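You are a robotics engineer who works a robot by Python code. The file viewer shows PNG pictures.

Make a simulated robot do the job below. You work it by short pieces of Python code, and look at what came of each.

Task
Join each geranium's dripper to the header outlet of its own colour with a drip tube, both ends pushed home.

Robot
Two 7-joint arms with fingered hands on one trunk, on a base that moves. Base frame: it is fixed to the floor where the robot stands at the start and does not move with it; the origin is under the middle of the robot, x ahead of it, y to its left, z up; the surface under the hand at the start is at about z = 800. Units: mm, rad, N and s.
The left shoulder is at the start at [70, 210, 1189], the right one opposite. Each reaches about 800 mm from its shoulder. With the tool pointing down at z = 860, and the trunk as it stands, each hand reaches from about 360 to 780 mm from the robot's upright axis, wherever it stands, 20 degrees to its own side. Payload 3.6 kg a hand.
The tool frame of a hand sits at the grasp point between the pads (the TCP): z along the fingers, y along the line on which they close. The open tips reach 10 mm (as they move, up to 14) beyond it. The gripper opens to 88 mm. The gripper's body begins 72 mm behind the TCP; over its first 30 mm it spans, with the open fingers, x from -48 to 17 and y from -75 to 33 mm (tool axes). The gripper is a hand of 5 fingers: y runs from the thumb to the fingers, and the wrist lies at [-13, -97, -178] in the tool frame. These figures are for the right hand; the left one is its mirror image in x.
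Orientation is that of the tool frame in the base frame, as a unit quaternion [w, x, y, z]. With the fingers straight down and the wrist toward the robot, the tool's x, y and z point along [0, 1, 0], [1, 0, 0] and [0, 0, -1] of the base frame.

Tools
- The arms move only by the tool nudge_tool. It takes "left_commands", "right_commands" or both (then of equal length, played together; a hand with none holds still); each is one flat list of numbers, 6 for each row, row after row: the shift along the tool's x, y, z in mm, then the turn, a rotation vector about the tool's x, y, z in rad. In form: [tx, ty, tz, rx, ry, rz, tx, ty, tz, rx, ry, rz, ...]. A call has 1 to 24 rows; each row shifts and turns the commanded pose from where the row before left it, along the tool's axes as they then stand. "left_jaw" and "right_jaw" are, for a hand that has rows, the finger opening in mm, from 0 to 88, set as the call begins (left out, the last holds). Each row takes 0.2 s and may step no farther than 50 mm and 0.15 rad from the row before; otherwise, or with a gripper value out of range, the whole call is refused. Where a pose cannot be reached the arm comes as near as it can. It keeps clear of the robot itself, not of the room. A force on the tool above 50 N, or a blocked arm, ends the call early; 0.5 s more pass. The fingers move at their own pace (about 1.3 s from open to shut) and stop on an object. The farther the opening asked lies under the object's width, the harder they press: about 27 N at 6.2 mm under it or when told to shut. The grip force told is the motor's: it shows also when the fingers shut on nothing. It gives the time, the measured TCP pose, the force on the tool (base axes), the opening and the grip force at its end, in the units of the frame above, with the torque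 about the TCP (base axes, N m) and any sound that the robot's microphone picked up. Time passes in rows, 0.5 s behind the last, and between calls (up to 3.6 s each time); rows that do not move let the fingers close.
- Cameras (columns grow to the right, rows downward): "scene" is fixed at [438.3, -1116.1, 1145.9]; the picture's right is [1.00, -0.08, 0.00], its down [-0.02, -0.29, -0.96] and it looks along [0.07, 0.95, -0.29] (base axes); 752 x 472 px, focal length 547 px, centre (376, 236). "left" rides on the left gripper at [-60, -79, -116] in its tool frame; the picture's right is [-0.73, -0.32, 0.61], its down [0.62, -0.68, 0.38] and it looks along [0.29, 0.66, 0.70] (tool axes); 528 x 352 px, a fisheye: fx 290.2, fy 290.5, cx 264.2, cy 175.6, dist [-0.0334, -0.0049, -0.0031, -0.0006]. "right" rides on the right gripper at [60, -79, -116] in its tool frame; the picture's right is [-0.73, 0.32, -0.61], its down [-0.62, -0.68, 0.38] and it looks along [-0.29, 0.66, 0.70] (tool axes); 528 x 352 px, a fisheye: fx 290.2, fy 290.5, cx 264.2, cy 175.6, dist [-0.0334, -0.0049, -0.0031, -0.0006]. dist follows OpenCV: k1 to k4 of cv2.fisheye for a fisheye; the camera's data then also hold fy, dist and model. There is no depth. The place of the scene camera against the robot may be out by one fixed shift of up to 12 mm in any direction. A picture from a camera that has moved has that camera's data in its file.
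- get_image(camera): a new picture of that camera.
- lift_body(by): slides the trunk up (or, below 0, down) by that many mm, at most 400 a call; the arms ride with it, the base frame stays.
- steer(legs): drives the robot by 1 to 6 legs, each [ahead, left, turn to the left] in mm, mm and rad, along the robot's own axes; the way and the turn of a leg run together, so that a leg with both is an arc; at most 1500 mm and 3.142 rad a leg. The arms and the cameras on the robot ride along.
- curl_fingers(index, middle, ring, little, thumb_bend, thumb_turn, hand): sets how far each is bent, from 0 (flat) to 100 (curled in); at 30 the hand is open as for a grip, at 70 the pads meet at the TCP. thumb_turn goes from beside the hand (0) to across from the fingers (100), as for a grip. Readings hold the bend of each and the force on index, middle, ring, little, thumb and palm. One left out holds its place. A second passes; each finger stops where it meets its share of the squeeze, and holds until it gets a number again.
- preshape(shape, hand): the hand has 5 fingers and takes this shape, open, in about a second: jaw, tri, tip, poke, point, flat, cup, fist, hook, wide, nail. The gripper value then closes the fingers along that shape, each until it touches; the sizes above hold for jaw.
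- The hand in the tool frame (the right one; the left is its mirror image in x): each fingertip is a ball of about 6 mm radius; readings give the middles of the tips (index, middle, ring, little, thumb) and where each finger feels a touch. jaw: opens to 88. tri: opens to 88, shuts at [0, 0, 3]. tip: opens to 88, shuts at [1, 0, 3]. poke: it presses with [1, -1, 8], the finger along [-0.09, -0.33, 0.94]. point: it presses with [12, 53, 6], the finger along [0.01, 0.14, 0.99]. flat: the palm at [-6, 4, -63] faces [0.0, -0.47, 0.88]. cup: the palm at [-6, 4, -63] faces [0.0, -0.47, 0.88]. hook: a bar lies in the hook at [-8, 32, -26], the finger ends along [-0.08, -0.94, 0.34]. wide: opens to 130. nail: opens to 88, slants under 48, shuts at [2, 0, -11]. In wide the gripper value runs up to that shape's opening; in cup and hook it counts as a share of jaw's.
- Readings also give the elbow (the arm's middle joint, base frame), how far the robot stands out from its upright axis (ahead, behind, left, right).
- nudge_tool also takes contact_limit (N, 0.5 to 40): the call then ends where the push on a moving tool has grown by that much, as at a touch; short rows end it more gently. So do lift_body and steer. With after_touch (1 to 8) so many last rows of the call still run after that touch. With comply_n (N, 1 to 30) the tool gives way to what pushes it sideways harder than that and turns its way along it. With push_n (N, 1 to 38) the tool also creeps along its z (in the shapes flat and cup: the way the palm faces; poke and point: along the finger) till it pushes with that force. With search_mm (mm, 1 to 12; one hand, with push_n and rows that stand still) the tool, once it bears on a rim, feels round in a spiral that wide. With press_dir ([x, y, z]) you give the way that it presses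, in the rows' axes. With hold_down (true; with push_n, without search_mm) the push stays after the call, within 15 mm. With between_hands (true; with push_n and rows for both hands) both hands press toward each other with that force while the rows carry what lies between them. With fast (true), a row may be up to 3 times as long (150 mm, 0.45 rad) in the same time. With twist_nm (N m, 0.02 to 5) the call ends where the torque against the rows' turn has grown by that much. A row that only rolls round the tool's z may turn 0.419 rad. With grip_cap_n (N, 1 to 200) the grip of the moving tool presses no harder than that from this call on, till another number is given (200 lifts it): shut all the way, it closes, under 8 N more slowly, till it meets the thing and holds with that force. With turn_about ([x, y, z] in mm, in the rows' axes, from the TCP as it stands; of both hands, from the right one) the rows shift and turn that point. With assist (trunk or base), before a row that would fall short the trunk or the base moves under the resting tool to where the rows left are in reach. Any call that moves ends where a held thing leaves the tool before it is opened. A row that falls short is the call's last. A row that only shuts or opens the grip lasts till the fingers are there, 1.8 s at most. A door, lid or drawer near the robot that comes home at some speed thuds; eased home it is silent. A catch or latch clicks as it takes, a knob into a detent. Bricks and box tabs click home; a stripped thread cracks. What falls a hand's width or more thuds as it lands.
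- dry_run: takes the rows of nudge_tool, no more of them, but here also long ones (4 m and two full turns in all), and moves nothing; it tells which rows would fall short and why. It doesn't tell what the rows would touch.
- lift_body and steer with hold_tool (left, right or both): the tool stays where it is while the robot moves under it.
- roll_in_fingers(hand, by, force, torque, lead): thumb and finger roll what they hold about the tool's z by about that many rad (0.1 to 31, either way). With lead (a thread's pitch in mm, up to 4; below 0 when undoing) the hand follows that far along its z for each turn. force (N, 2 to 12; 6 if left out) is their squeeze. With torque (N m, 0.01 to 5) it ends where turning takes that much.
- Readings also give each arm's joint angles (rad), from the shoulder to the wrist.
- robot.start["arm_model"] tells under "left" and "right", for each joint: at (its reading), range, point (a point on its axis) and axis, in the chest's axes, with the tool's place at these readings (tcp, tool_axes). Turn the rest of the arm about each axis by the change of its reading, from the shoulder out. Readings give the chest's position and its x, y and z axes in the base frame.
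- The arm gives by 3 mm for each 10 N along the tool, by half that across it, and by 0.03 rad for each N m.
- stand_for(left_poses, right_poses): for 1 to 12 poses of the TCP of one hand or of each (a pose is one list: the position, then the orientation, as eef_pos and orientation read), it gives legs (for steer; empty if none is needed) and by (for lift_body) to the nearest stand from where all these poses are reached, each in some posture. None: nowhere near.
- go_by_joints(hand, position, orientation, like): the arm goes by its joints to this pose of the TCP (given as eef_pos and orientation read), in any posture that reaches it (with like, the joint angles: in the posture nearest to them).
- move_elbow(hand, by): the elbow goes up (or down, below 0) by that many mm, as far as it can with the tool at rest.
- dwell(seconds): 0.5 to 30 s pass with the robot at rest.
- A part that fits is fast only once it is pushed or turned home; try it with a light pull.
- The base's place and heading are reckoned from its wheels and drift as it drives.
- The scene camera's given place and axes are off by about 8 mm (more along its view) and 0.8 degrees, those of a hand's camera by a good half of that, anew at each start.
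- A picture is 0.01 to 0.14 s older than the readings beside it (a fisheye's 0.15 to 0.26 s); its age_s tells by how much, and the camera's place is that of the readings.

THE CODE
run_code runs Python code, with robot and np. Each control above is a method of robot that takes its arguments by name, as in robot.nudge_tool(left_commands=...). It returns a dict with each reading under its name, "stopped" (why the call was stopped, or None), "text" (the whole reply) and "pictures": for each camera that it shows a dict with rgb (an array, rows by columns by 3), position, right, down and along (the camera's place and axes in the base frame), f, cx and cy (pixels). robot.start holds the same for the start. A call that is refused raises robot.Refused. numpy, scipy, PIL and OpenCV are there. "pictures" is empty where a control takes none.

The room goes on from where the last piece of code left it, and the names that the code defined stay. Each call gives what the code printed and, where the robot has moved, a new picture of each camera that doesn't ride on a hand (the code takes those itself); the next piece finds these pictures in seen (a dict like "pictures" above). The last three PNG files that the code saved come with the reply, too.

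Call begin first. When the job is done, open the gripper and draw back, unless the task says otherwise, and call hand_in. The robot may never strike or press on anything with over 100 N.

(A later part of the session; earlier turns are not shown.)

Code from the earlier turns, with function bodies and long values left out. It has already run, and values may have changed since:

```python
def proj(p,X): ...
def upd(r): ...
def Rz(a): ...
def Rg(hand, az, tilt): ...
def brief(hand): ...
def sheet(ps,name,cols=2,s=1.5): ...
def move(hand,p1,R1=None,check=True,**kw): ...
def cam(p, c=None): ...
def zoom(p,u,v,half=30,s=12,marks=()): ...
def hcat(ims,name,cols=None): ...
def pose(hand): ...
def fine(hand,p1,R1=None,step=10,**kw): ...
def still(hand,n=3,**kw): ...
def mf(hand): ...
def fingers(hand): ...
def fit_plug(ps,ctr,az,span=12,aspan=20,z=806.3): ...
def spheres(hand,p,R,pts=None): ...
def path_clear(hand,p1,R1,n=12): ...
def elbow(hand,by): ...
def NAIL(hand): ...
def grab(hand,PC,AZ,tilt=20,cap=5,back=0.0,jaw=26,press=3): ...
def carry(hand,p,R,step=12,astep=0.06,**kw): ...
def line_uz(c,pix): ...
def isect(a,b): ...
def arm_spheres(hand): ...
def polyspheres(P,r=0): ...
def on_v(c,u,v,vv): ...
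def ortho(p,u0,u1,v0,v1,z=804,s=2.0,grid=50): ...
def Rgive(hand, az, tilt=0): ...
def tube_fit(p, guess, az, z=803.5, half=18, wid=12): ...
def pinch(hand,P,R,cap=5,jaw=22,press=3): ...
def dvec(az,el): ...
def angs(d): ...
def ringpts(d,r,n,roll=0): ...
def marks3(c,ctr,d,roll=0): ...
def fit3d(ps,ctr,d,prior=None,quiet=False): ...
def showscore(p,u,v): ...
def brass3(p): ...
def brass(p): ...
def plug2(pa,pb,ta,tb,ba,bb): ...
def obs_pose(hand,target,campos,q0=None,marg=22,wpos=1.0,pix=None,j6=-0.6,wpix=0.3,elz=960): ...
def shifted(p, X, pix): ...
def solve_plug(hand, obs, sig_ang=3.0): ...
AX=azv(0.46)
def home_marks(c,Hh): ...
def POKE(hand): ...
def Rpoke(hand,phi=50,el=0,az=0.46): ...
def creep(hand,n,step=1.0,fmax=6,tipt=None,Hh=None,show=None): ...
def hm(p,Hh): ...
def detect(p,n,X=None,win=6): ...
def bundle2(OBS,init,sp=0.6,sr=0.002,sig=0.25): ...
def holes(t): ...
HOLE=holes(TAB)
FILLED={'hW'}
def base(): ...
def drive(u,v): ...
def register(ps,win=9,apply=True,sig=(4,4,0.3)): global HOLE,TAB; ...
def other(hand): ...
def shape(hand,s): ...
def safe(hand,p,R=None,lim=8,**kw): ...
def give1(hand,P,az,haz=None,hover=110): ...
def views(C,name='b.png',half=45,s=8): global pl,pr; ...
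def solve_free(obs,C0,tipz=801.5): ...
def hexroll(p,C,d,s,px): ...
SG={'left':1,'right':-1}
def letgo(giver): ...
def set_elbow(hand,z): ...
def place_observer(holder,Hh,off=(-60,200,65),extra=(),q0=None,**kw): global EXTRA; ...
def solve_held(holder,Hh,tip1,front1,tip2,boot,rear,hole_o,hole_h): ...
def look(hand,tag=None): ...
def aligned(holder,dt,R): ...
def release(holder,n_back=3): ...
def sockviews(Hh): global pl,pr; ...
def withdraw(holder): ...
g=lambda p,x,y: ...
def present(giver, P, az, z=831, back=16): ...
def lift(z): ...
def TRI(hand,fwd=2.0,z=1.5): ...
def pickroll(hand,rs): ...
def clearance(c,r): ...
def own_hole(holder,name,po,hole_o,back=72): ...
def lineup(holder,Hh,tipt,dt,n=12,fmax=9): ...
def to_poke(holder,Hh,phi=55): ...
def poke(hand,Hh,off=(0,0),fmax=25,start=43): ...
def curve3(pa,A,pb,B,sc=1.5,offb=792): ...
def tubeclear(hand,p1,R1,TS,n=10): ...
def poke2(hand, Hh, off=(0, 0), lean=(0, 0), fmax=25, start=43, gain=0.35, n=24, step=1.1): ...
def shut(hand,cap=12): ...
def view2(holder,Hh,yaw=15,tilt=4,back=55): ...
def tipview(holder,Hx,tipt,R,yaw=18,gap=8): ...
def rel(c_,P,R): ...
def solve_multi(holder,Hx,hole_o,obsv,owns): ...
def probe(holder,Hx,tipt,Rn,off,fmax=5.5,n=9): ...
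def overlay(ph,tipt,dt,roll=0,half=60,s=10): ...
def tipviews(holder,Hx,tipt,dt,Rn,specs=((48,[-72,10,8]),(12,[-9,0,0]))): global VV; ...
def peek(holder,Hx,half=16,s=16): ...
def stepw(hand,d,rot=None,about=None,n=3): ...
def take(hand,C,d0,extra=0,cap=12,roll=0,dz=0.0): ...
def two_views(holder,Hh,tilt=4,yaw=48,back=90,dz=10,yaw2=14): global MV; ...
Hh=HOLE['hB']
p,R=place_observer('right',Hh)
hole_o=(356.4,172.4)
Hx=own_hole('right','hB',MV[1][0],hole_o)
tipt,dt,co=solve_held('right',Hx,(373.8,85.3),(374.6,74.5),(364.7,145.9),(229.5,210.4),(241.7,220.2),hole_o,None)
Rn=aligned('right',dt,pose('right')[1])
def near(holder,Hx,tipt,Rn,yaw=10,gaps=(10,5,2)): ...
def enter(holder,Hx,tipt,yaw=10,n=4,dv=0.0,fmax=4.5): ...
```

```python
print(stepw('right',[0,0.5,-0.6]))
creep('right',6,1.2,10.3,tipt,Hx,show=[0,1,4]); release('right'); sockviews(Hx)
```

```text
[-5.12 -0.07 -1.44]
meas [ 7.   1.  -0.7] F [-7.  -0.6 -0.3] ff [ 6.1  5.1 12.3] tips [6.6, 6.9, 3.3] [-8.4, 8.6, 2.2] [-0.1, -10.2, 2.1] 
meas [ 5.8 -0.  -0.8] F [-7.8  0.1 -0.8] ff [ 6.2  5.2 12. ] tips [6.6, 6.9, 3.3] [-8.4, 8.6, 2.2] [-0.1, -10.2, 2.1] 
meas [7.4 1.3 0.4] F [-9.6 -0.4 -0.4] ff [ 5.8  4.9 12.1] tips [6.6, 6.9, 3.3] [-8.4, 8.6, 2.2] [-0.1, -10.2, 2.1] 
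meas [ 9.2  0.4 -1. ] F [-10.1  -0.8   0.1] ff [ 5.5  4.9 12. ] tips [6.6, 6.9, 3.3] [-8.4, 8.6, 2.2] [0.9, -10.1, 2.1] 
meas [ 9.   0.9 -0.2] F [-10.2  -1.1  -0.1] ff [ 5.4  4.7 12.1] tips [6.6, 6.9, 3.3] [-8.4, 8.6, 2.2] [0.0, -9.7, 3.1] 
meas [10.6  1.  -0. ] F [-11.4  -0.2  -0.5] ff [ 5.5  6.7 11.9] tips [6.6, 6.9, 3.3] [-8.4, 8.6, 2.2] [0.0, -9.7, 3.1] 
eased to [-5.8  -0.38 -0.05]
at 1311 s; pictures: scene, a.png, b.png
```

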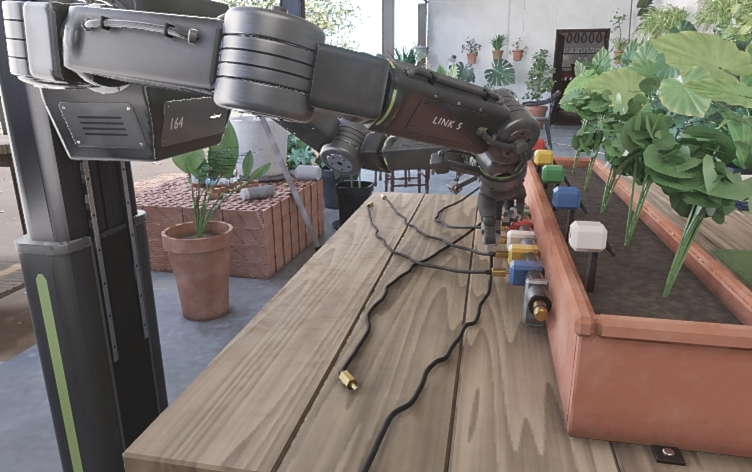

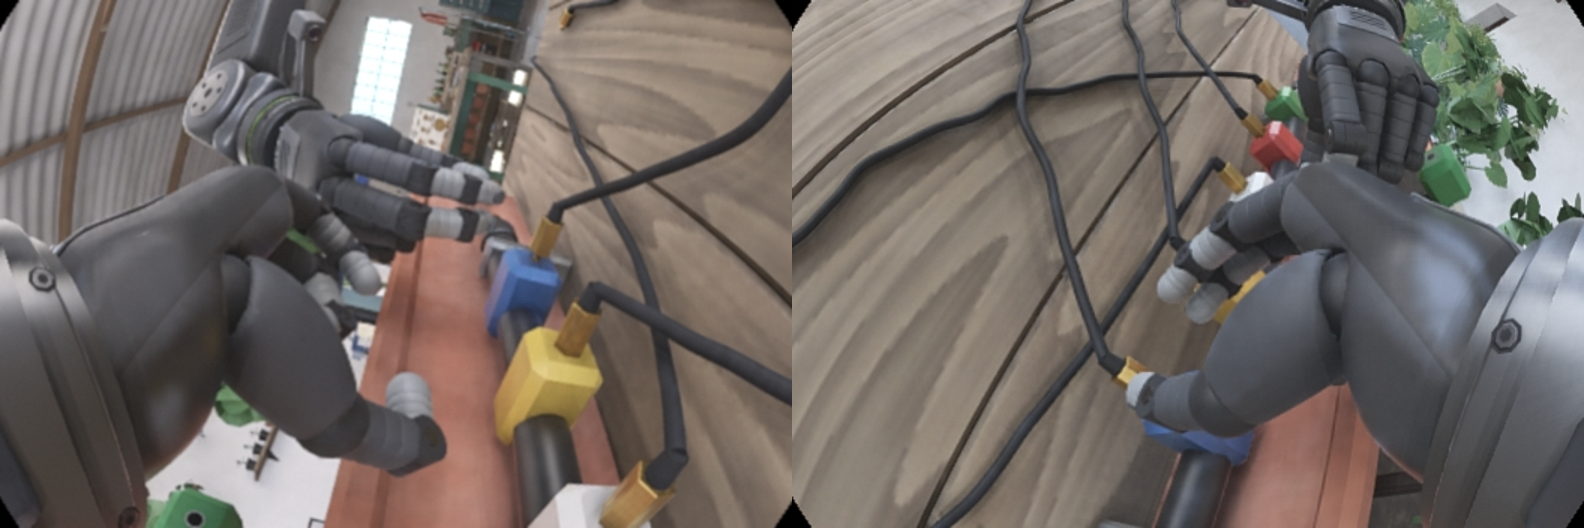

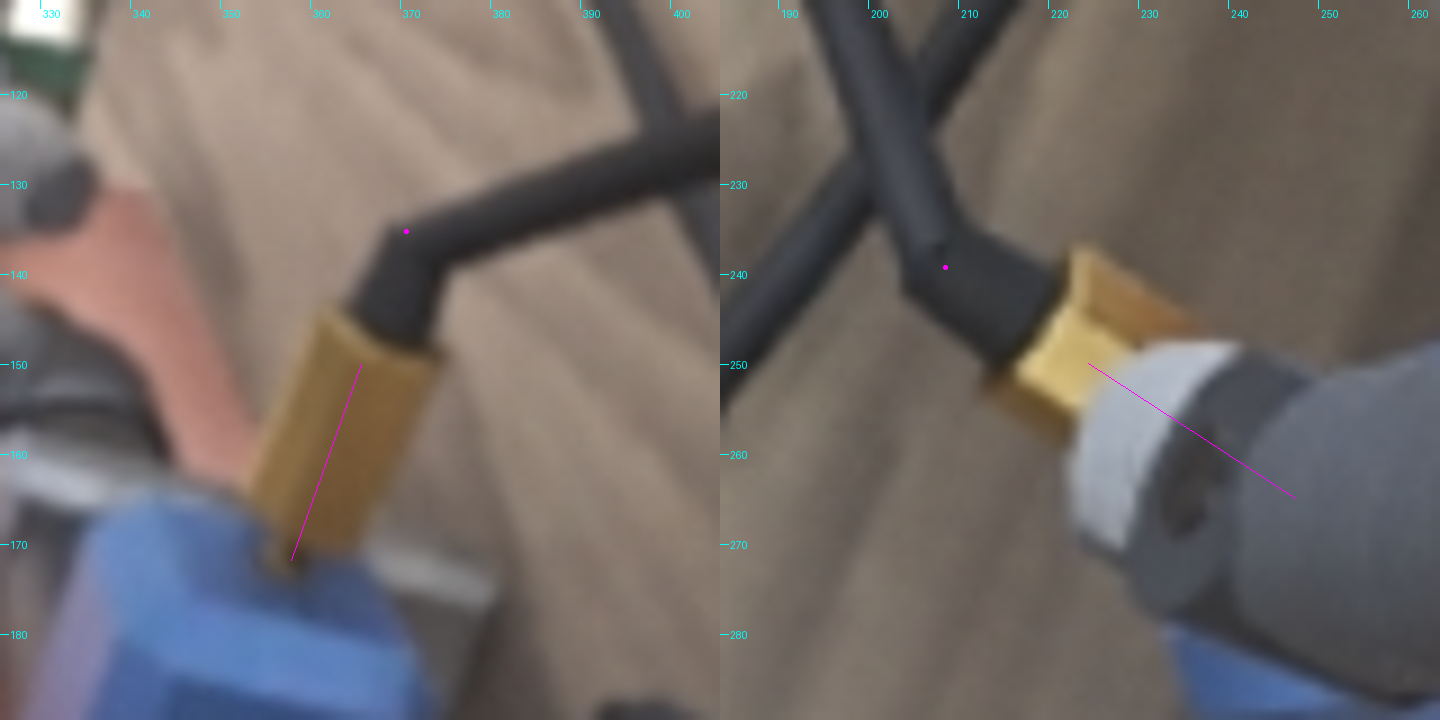

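```python
to_poke('right',Hx)
```

```text
right t 1316.2 p [ 673.1 -175.8  874.4] F [ 0.4 -0.6  0.2] open 0.0 grip 0.1 q [ 1.54  0.59 -2.05  1.91  0.6  -0.5  -0.82] stop None
   err 1.1 mm 0.2 deg
right t 1317.9 p [ 687.2 -170.1  854.3] F [-0.4 -0.   0.4] open 0.0 grip 0.2 q [ 1.48  0.54 -2.04  1.79  0.57 -0.45 -0.83] stop None
at 1318 s; pictures: scene, a.png, b.png
```

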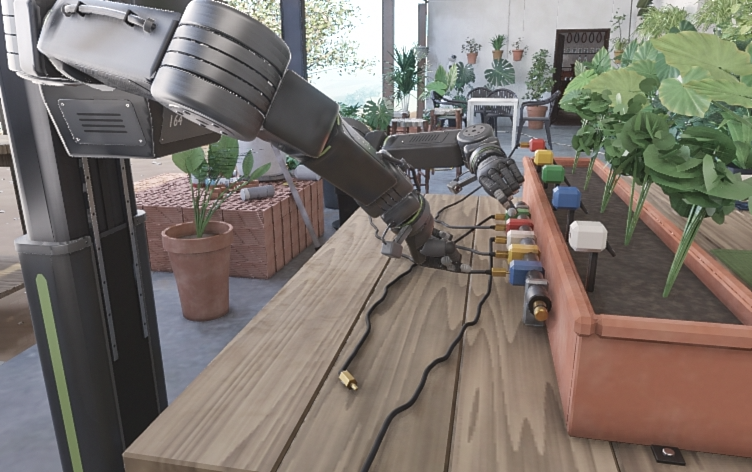

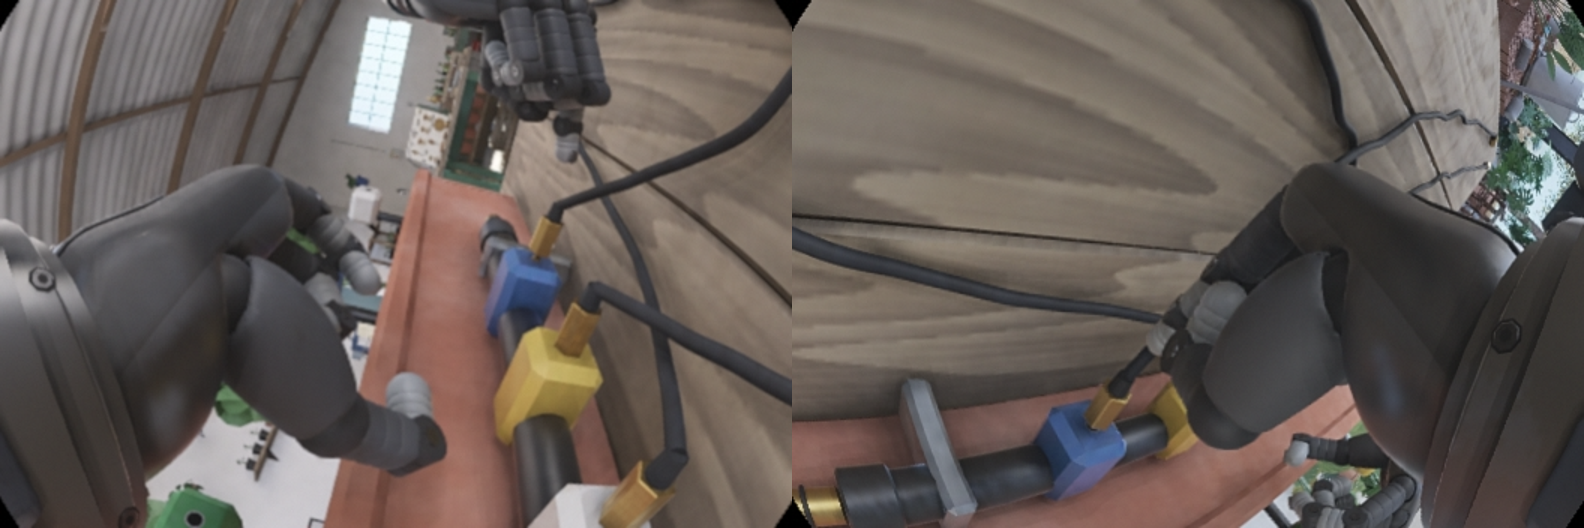

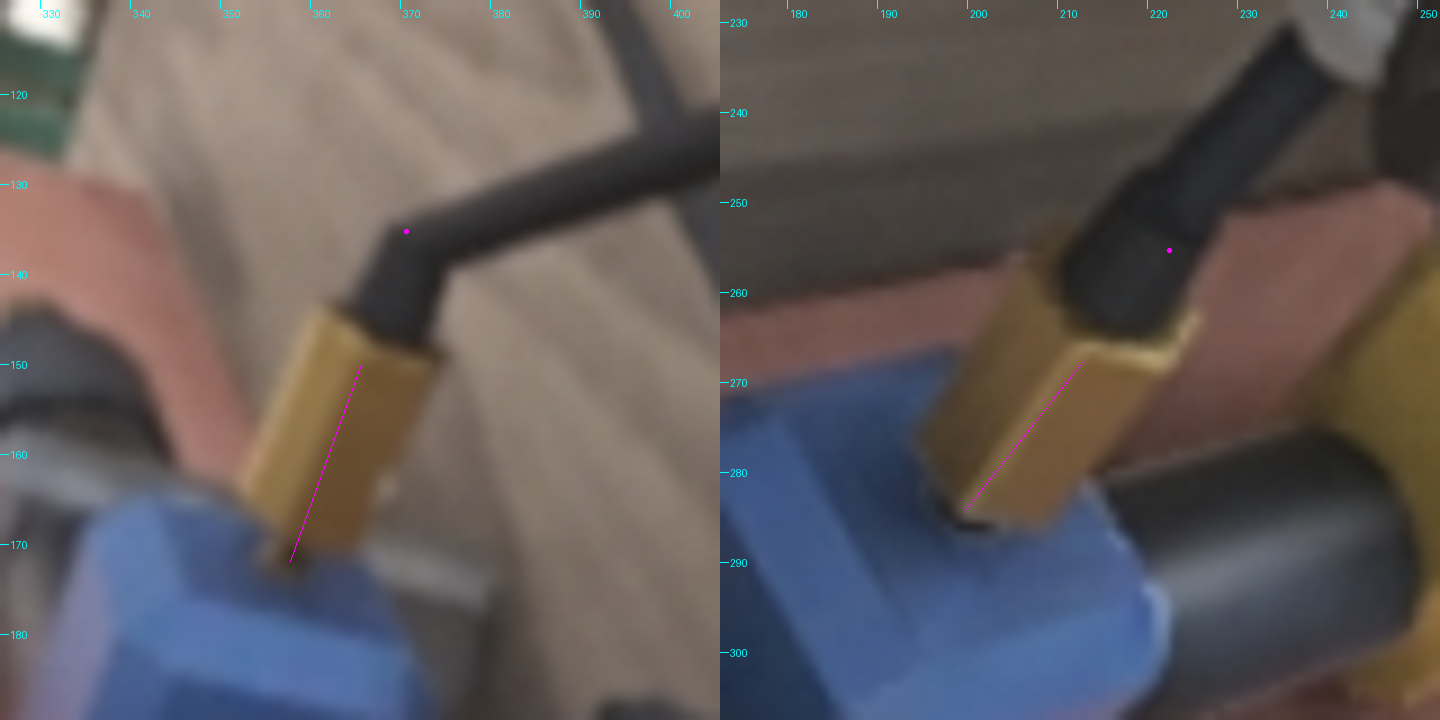

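```python
poke2('right',Hx,(0.0,-1.5),lean=(-0.02,0.04),start=43,fmax=22,step=1.3,gain=0.22); sockviews(Hx)
```

```text
touch at [-33.2   0.4  -0.5] True
ball [-37.9  -1.3   0.6] F [-3.8 -0.6  0.2] side [0. 0.] 
ball [-37.5  -1.9  -0. ] F [-4.2 -0.2  0.4] side [-0.2  0.1] 
ball [-38.4  -1.3  -0.1] F [-7.5 -0.8  0.3] side [-0.2  0.2] 
ball [-36.8  -0.6  -1.4] F [-9.  -0.9  1. ] side [-0.4  0.4] 
ball [-37.9   0.4  -1.2] F [-10.4  -1.7   1.1] side [-0.7  0.6] 
ball [-36.2   1.1  -1.4] F [-13.1  -1.8   1.4] side [-1.1  1. ] 
ball [-36.2  -0.2  -2.4] F [-15.7  -1.3   0.6] side [-1.5  1.4] 
ball [-37.9   1.   -2.2] F [-18.1  -0.9   0.8] side [-1.9  1.7] 
ball [-36.5   0.4  -2.4] F [-20.3  -0.5  -0.1] side [-2.2  2. ] 
ball [-37.2   2.2   0.4] F [-22.7  -0.2   0. ] side [-2.3  2.2]
at 1337 s; pictures: scene, a.png, b.png
```

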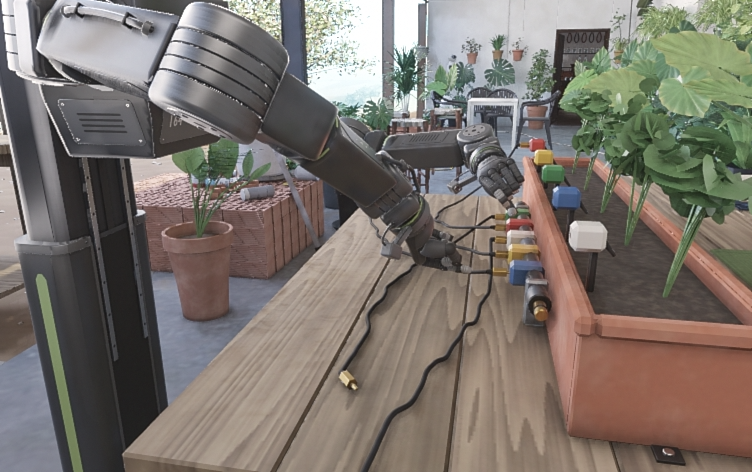

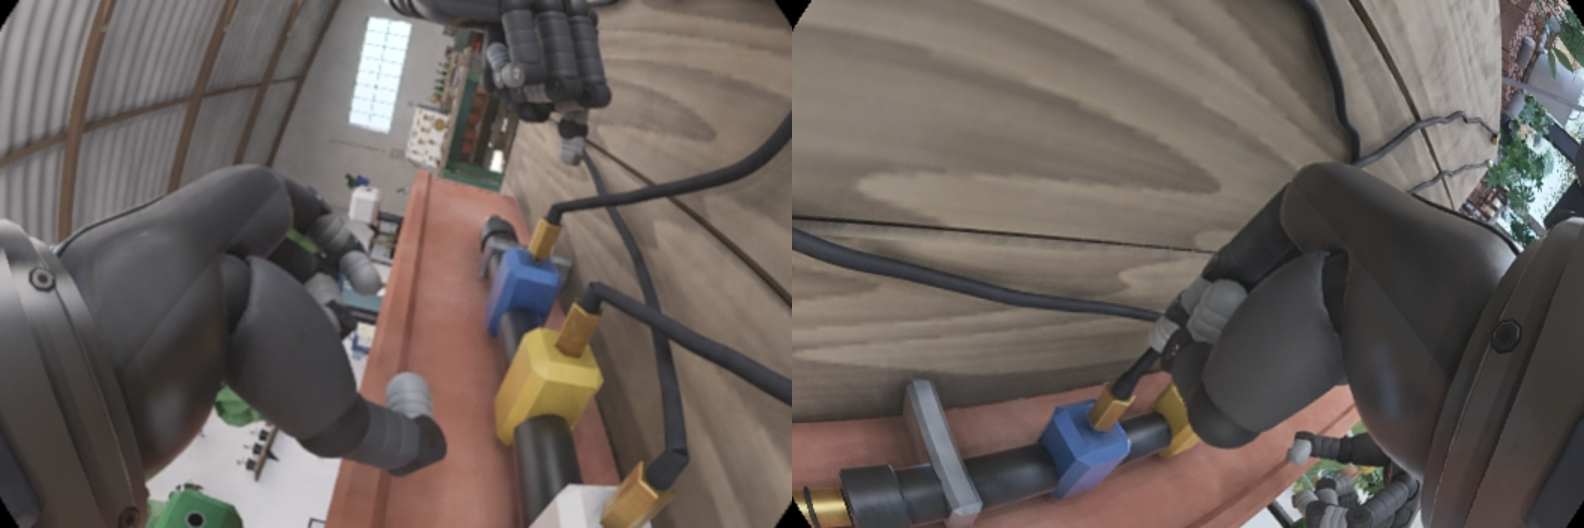

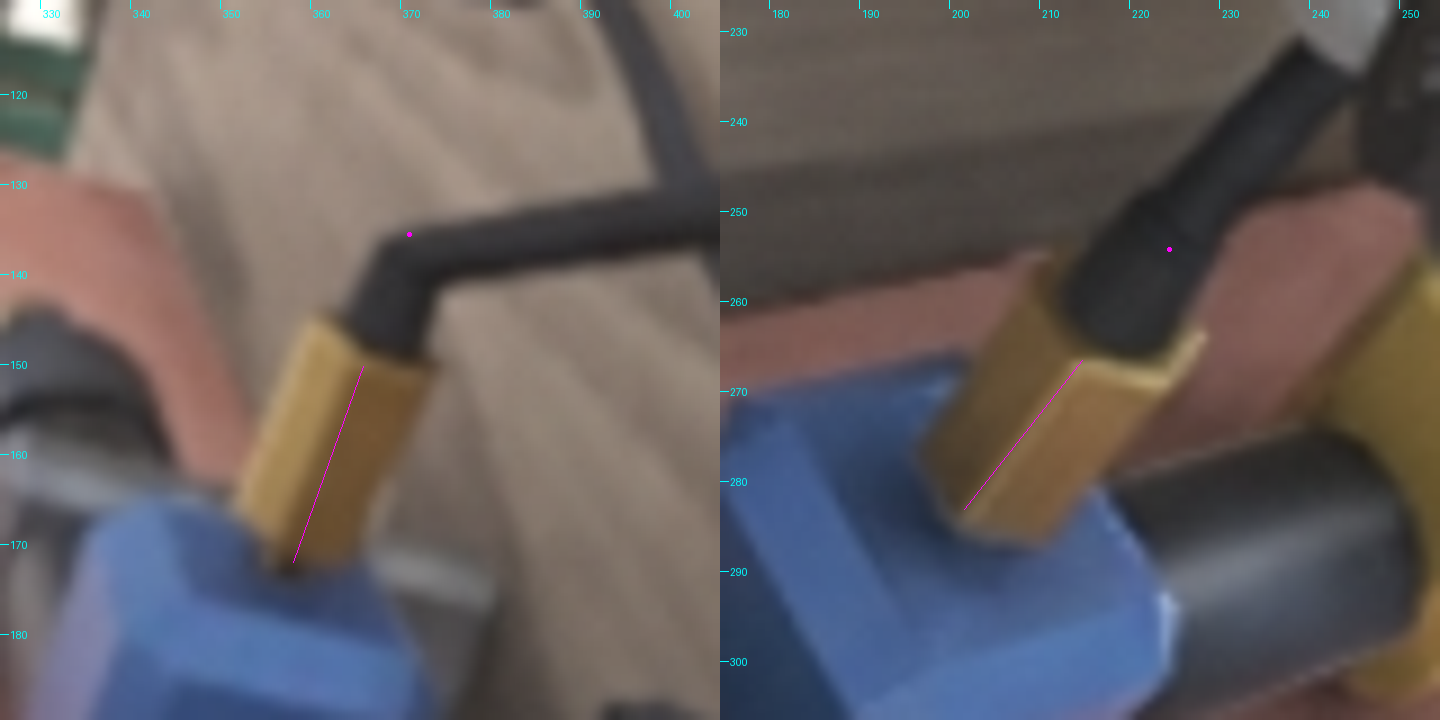

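```python
poke2('right',Hx,(-0.8,-0.3),lean=(-0.05,0.03),start=42,fmax=28,step=1.2,gain=0.25); sockviews(Hx)
```

```text
touch at [-32.   -1.3   0.8] True
ball [-36.1  -2.3   1.7] F [-2.6 -0.8  0.4] side [0. 0.] 
ball [-36.1  -1.2   2.9] F [-4.5 -0.5  0.3] side [0. 0.] 
ball [-37.6   0.9   1.9] F [-6.6 -0.5  0.1] side [-0.2  0.1] 
ball [-36.   -1.4   2.3] F [-8.1  0.2  1. ] side [-0.4  0.2] 
ball [-36.9  -1.7  -0.1] F [-10.4  -0.4  -0.1] side [-0.4  0.5] 
ball [-36.7  -1.7   0.2] F [-12.4   0.1  -0.1] side [-0.7  0.6] 
ball [-36.   -0.8   1.1] F [-15.2  -0.    1.2] side [-0.8  0.6] 
ball [-33.5  -0.7   1.2] F [-13.2   0.3   0.6] side [-1.   1.1] 
ball [-34.3  -2.8   3. ] F [-13.2   0.7   0.8] side [-1.1  1.3] 
ball [-32.3  -1.6   3.1] F [-15.4   0.1  -1. ] side [-1.1  1.6] 
ball [-32.2  -1.8   3.4] F [-18.2  -0.7   0.5] side [-1.2  1.5] 
ball [-32.   -3.1   3.1] F [-19.9  -2.9   2.6] side [-1.6  1.7] 
ball [-32.8  -2.5   4. ] F [-20.5  -2.6   2.9] side [-2.4  2.5] 
ball [-31.9  -2.4   2.9] F [-21.7  -2.7   2.2] side [-3.2  3.3] 
ball [-31.9  -2.3   3. ] F [-23.6  -2.8   1.1] side [-4.  4.] 
ball [-31.8  -3.1   2.9] F [-26.   -2.7   0.2] side [-4.8  4.5] 
ball [-31.7  -3.6   3. ] F [-27.9  -1.2   0. ] side [-5.6  4.7] 
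ball [-31.9  -1.7   4.6] F [-30.8  -1.3  -0.9] side [-6.   4.9]
at 1361 s; pictures: scene, a.png, b.png
```

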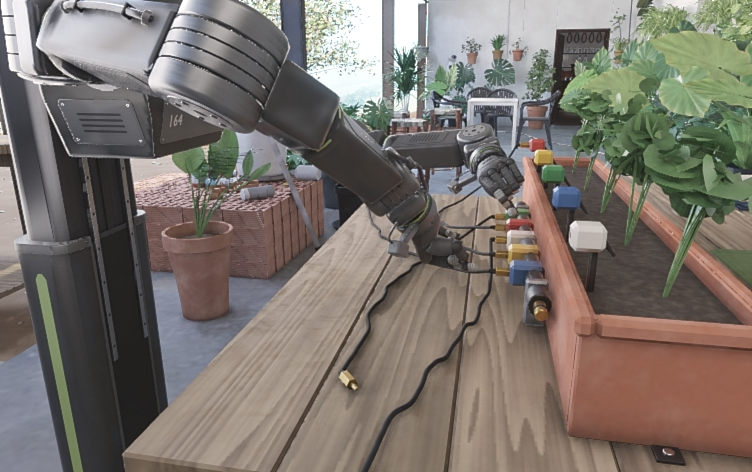

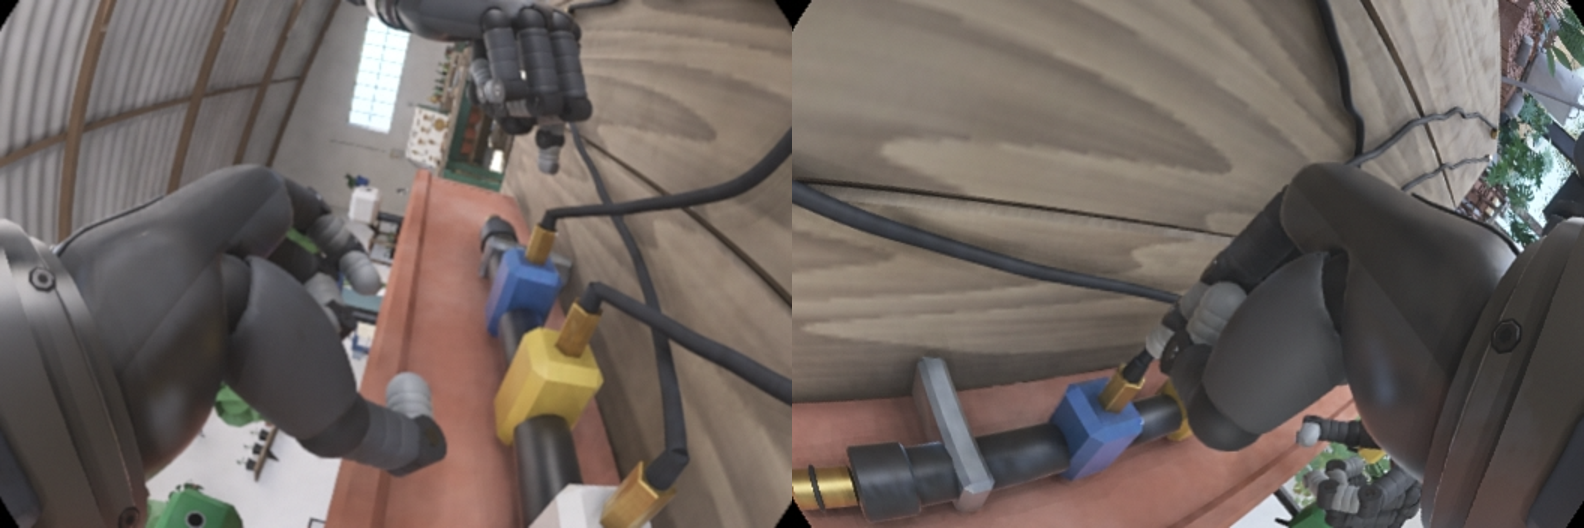

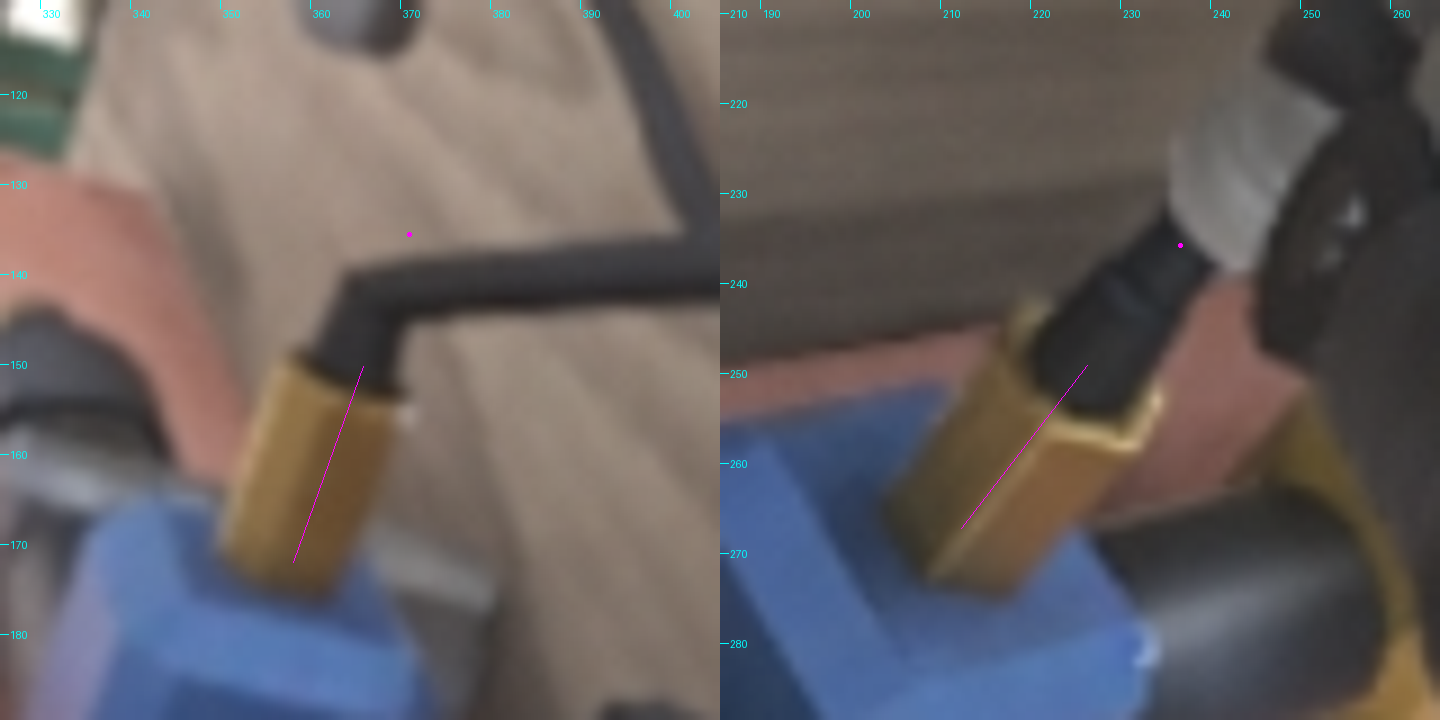

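```python
FILLED.add('hB')
withdraw('right')
drive(75,-330)
shape('left','nail'); shape('right','tri')
b=base()[0]
move('left',[b[0]+480,b[1]+130,930],Rg('left',70,0),quiet=True); move('right',[b[0]+480,b[1]-220,930],Rg('right',-70,0),quiet=True); set_elbow('right',1030); still('left',3)
pl=look('left'); pr=look('right'); register([pl,pr]); sheet([pl,pr],'a.png',2,1.5)
hcat([ortho(pl,420,780,-600,-150,s=1.6),ortho(pr,420,780,-700,-250,s=1.6)],'b.png'); brief('left'); brief('right')
```

```text
left t 1371.1 p [ 616.   104.7 1000. ] F [-1.2 -0.1  0.2] open 36.9 grip 0.0 q [ 0.76  1.22 -0.64  2.11  1.28 -1.2   0.23] stop None
right t 1371.1 p [ 617.2 -417.7 1000.9] F [ 0.7 -0.9  0.4] open 0.0 grip 0.2 q [ 1.71  1.33 -1.72  2.1   1.41 -0.91  0.3 ] stop None
base [  73.5 -324. ] 0.005 None
elbow [ 261. -783. 1031.] [ 0.53  0.99 -0.58  2.18  0.86 -1.3   0.51] None
register ['dB'] shift [-1.64 -0.86 -0.03] res 0.2
left t 1383.2 p [ 554.3 -195.6  930.2] F [-0.4  0.5  0.1] open 36.9 grip 0.1 q [ 1.02  0.9  -1.19  2.18  0.77 -1.27  0.88] stop None
right t 1383.2 p [ 552.6 -541.9  930.9] F [-0.2  0.2  0.4] open 87.9 grip 0.0 q [ 0.53  0.99 -0.58  2.18  0.85 -1.3   0.51] stop None
at 1383 s; pictures: scene, a.png, b.png
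```

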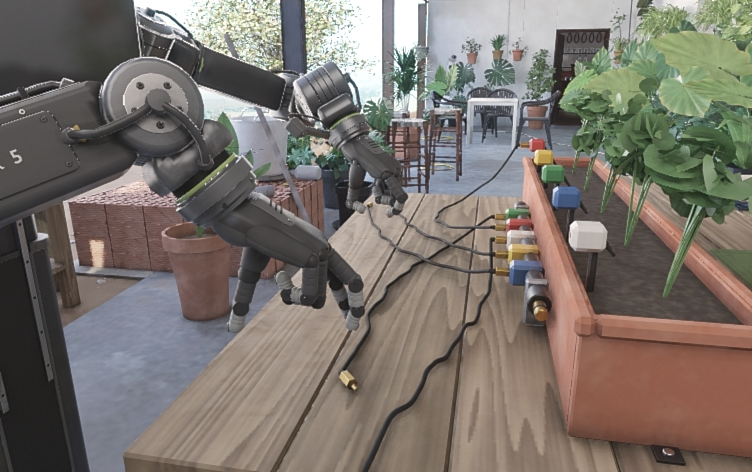

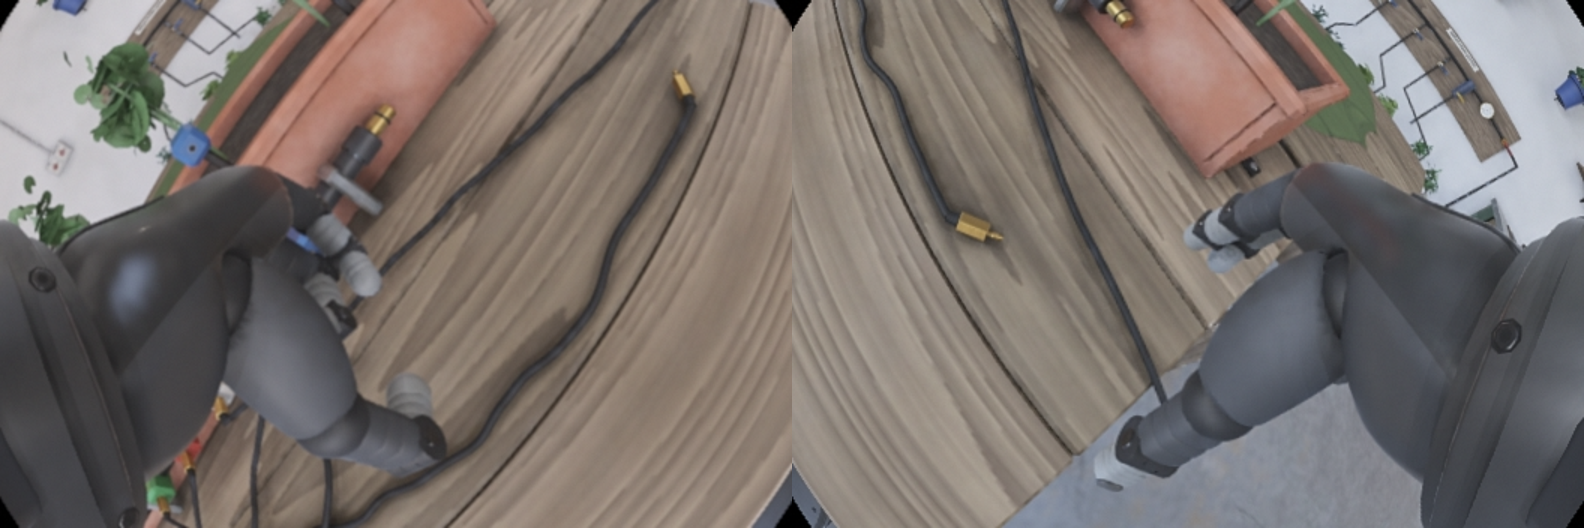

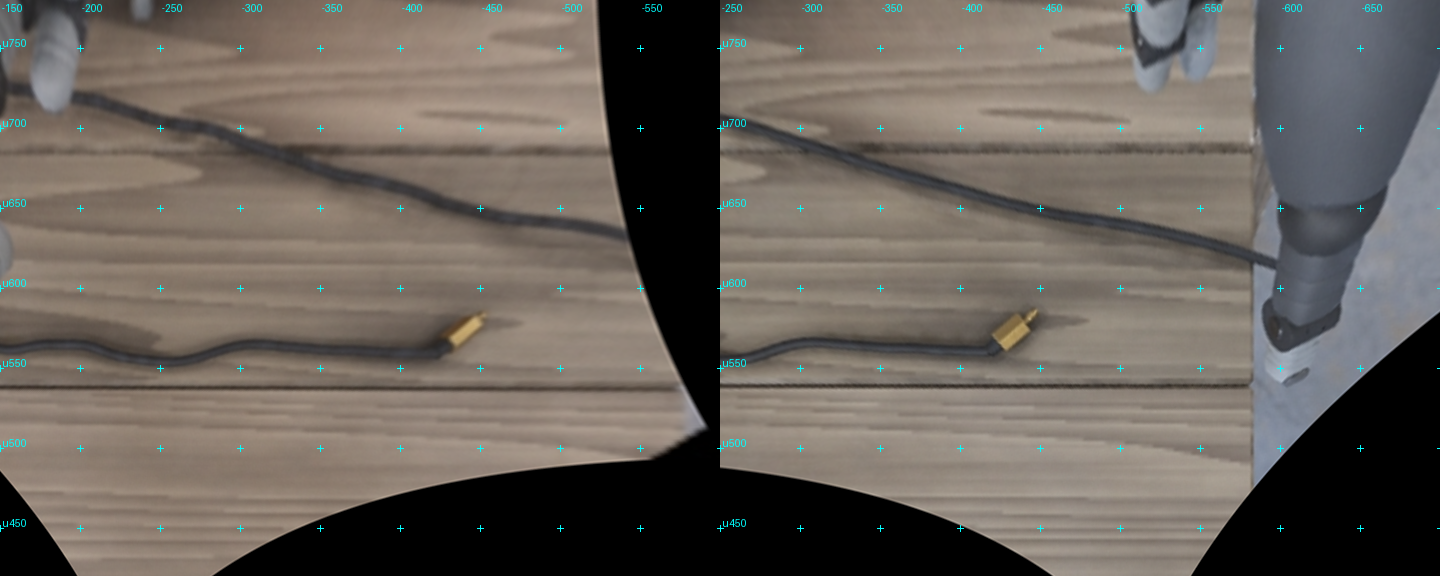

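```python
move('right',[560,-590,950],Rg('right',-80,0),quiet=True)
Q,a=give1('left',[564,-325],-93)
C=present('left',[562,-300],-90,z=834,back=24); brief('left'); brief('right'); print(C)
```

```text
tube [ 565.  -335.1  803.5] az -94.6 rms 0.07
touch [-0.5 -1.6 -1.5] True
shut [-0.9 -1.7 -1.4] None [0.63 0.04 2.84]
  tips [-3.0, 3.9, -10.1] [-2.3, -9.7, -10.5] ff [1.7, 0.0, 0.0, 0.0, 0.9, 0.1] open 0.4 grip 4.9
   [[-6.3, 1.5, -3.6], None, None, None, [0.9, -5.6, -4.3]]
left t 1398.0 p [ 565.6 -325.4  819.2] F [ 0.5 -0.2 -0.9] open 0.0 grip 4.7 q [ 1.42  0.33 -2.    1.81  0.6  -1.21  1.79] stop None
  tips [-3.0, 3.9, -10.1] [-2.3, -9.7, -10.5] ff [0.0, 0.0, 0.0, 0.0, 0.0, 0.0] open 0.0 grip 4.9
right t 1403.1 p [ 563.6 -446.6  867.6] F [ 0.7  0.1 -0.4] open 24.8 grip 0.0 q [ 0.34  0.81 -0.63  2.05  0.72 -0.9   1.04] stop None
   err 2.2 mm 0.5 deg
left t 1406.1 p [ 561.9 -299.8  834.1] F [ 0.8 -0.7  0.3] open 0.0 grip 5.1 q [ 1.41  0.51 -1.96  1.95  0.52 -1.11  1.89] stop None
right t 1406.1 p [ 563.6 -446.6  867.6] F [-0.1 -0.   0.5] open 26.9 grip 0.0 q [ 0.34  0.81 -0.63  2.05  0.72 -0.9   1.04] stop None
[ 562. -412.  815.]
at 1406 s; pictures: scene, a.png, b.png
```

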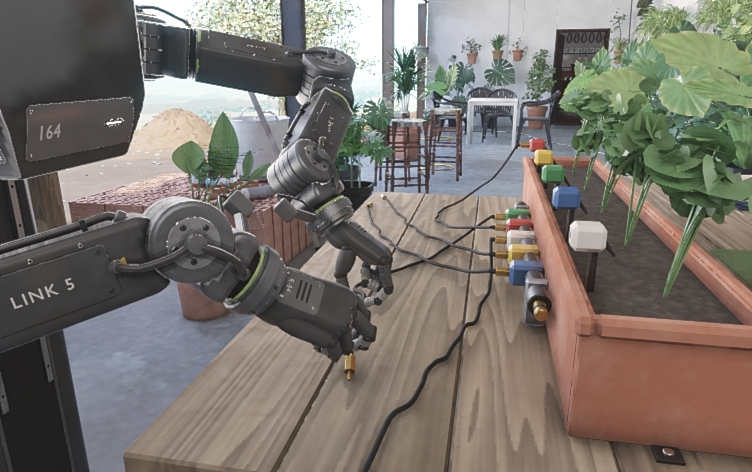

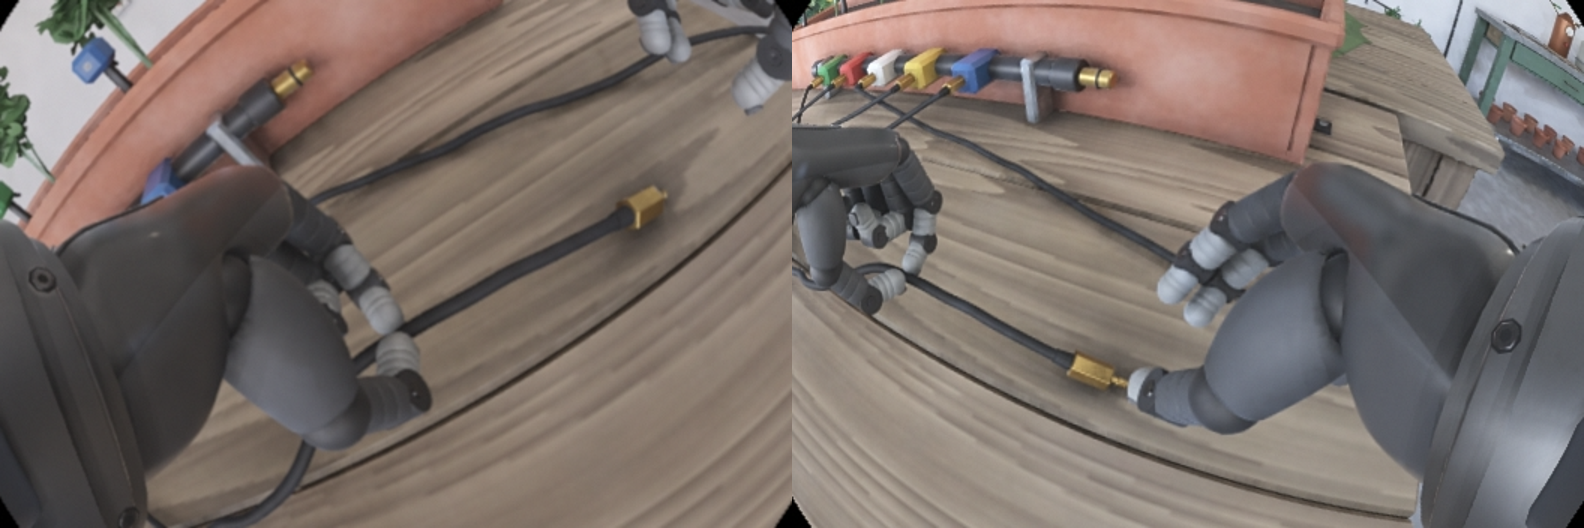

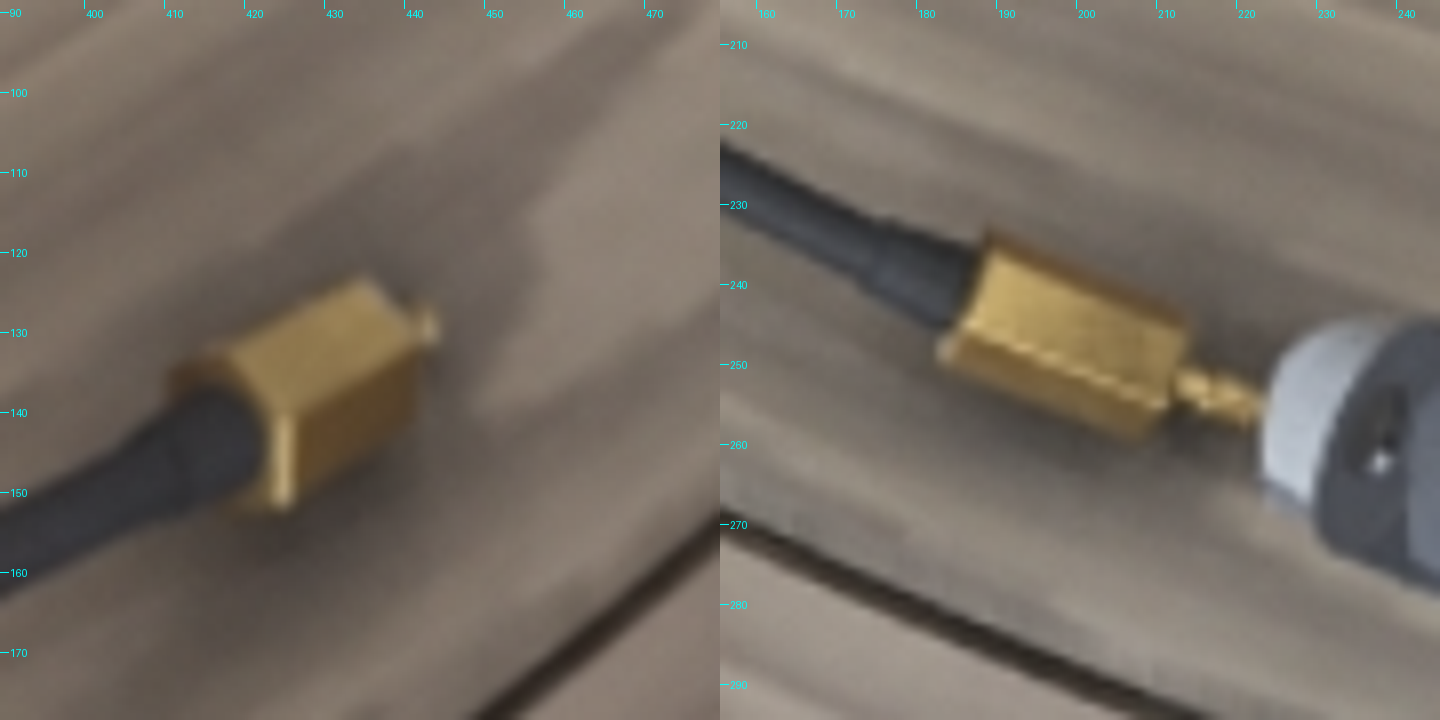

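```python
C,d0=solve_free([(pl,21,(443,129.1)),(pl,-18.5,(408.3,147.3)),(pl,-10,(417.6,143.1)),(pr,21,(224,255.5)),(pr,-18.5,(174,236)),(pr,-10,(186,241.3))],C)
rs=[hexroll(pl,C,d0,-10,(424.8,140.8)),hexroll(pr,C,d0,-10,(186.1,244.8)),hexroll(pr,C,d0,-10,(189.3,236))]; print(rs); rho=pickroll('right',rs); print(rho)
```

```text
C [ 565.9 -407.3  811.1] az/el [-78.7 -26.4] res [-0.4 -0.2  0.7  0.4 -0.3  0.   0.4  0.8  0.5 -0.2 -0.6 -0.8  0.2]
[(np.float64(16.0), np.float64(0.6)), (np.float64(18.0), np.float64(0.8)), (np.float64(22.0), np.float64(0.7))]
corner at 19, roll -11
-11.34444808639735
at 1406 s; pictures: none, as the robot has not moved
```

```python
fine('left',pose('left')[0]+[0,-3,4],step=2); upd(robot.dwell(seconds=3)); views(C)
```

```text
at 1410 s; pictures: scene, a.png, b.png
```

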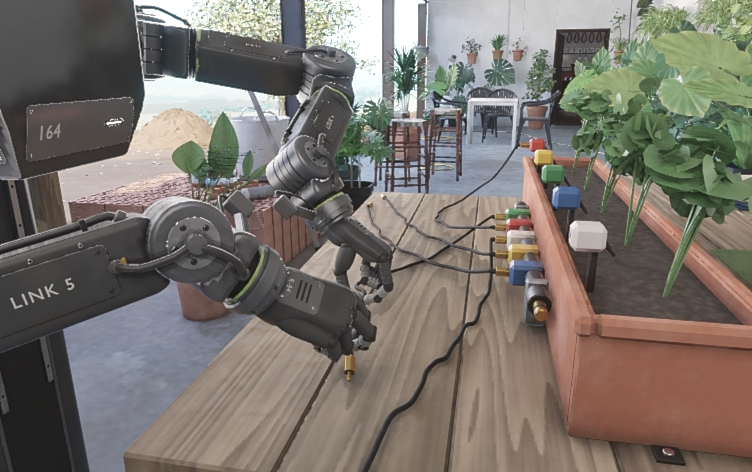

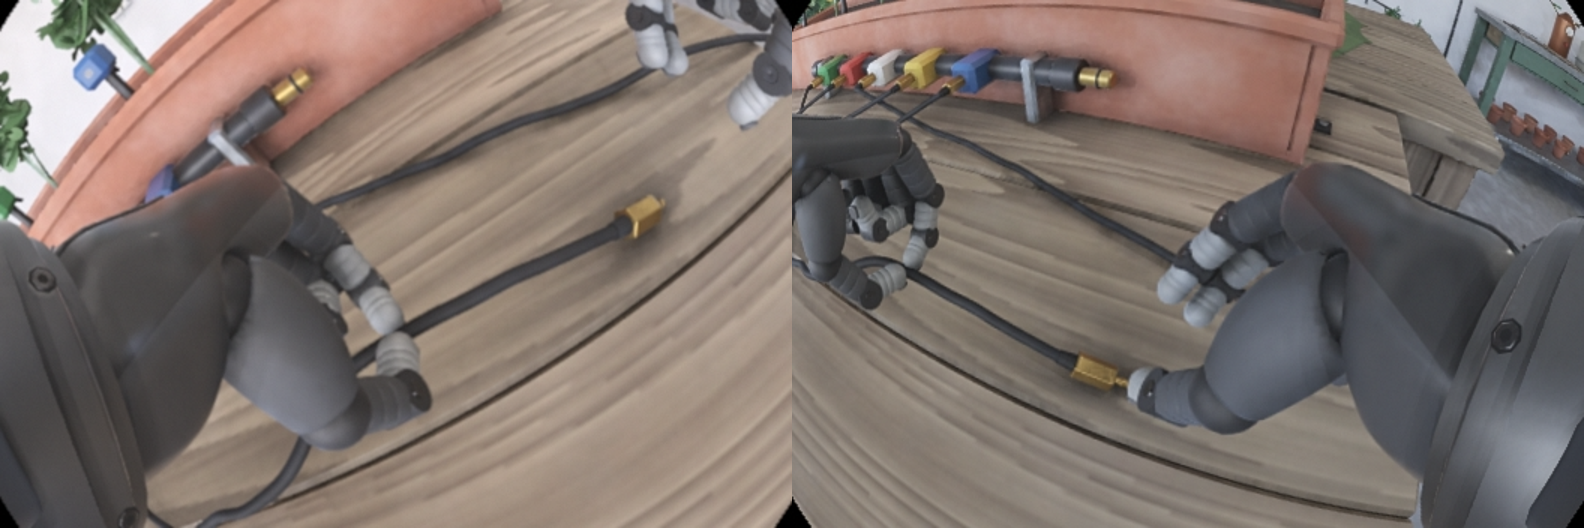

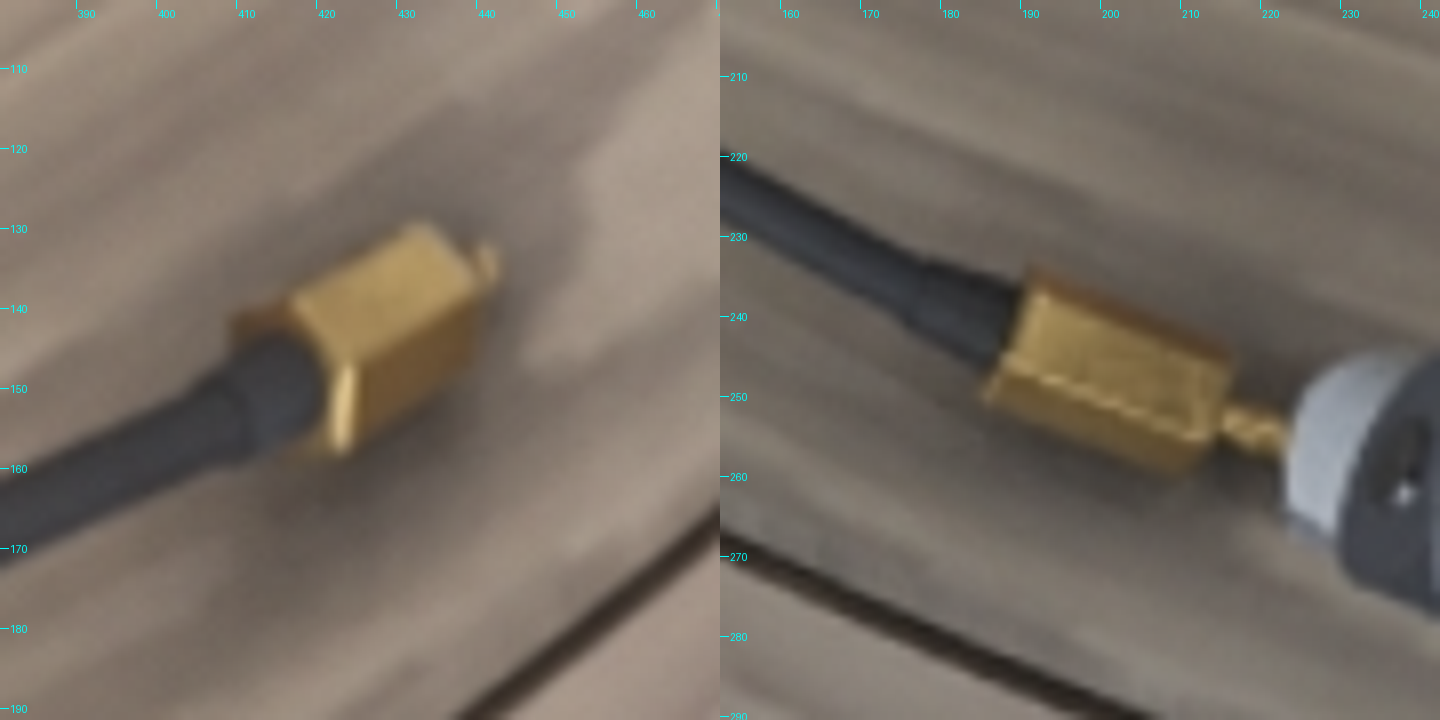

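```python
fine('left',pose('left')[0]+[0,0,5],step=2); fine('left',pose('left')[0]+[0,8,0],step=3); upd(robot.dwell(seconds=3)); views(C+[0,6,3])
```

```text
at 1415 s; pictures: scene, a.png, b.png
```

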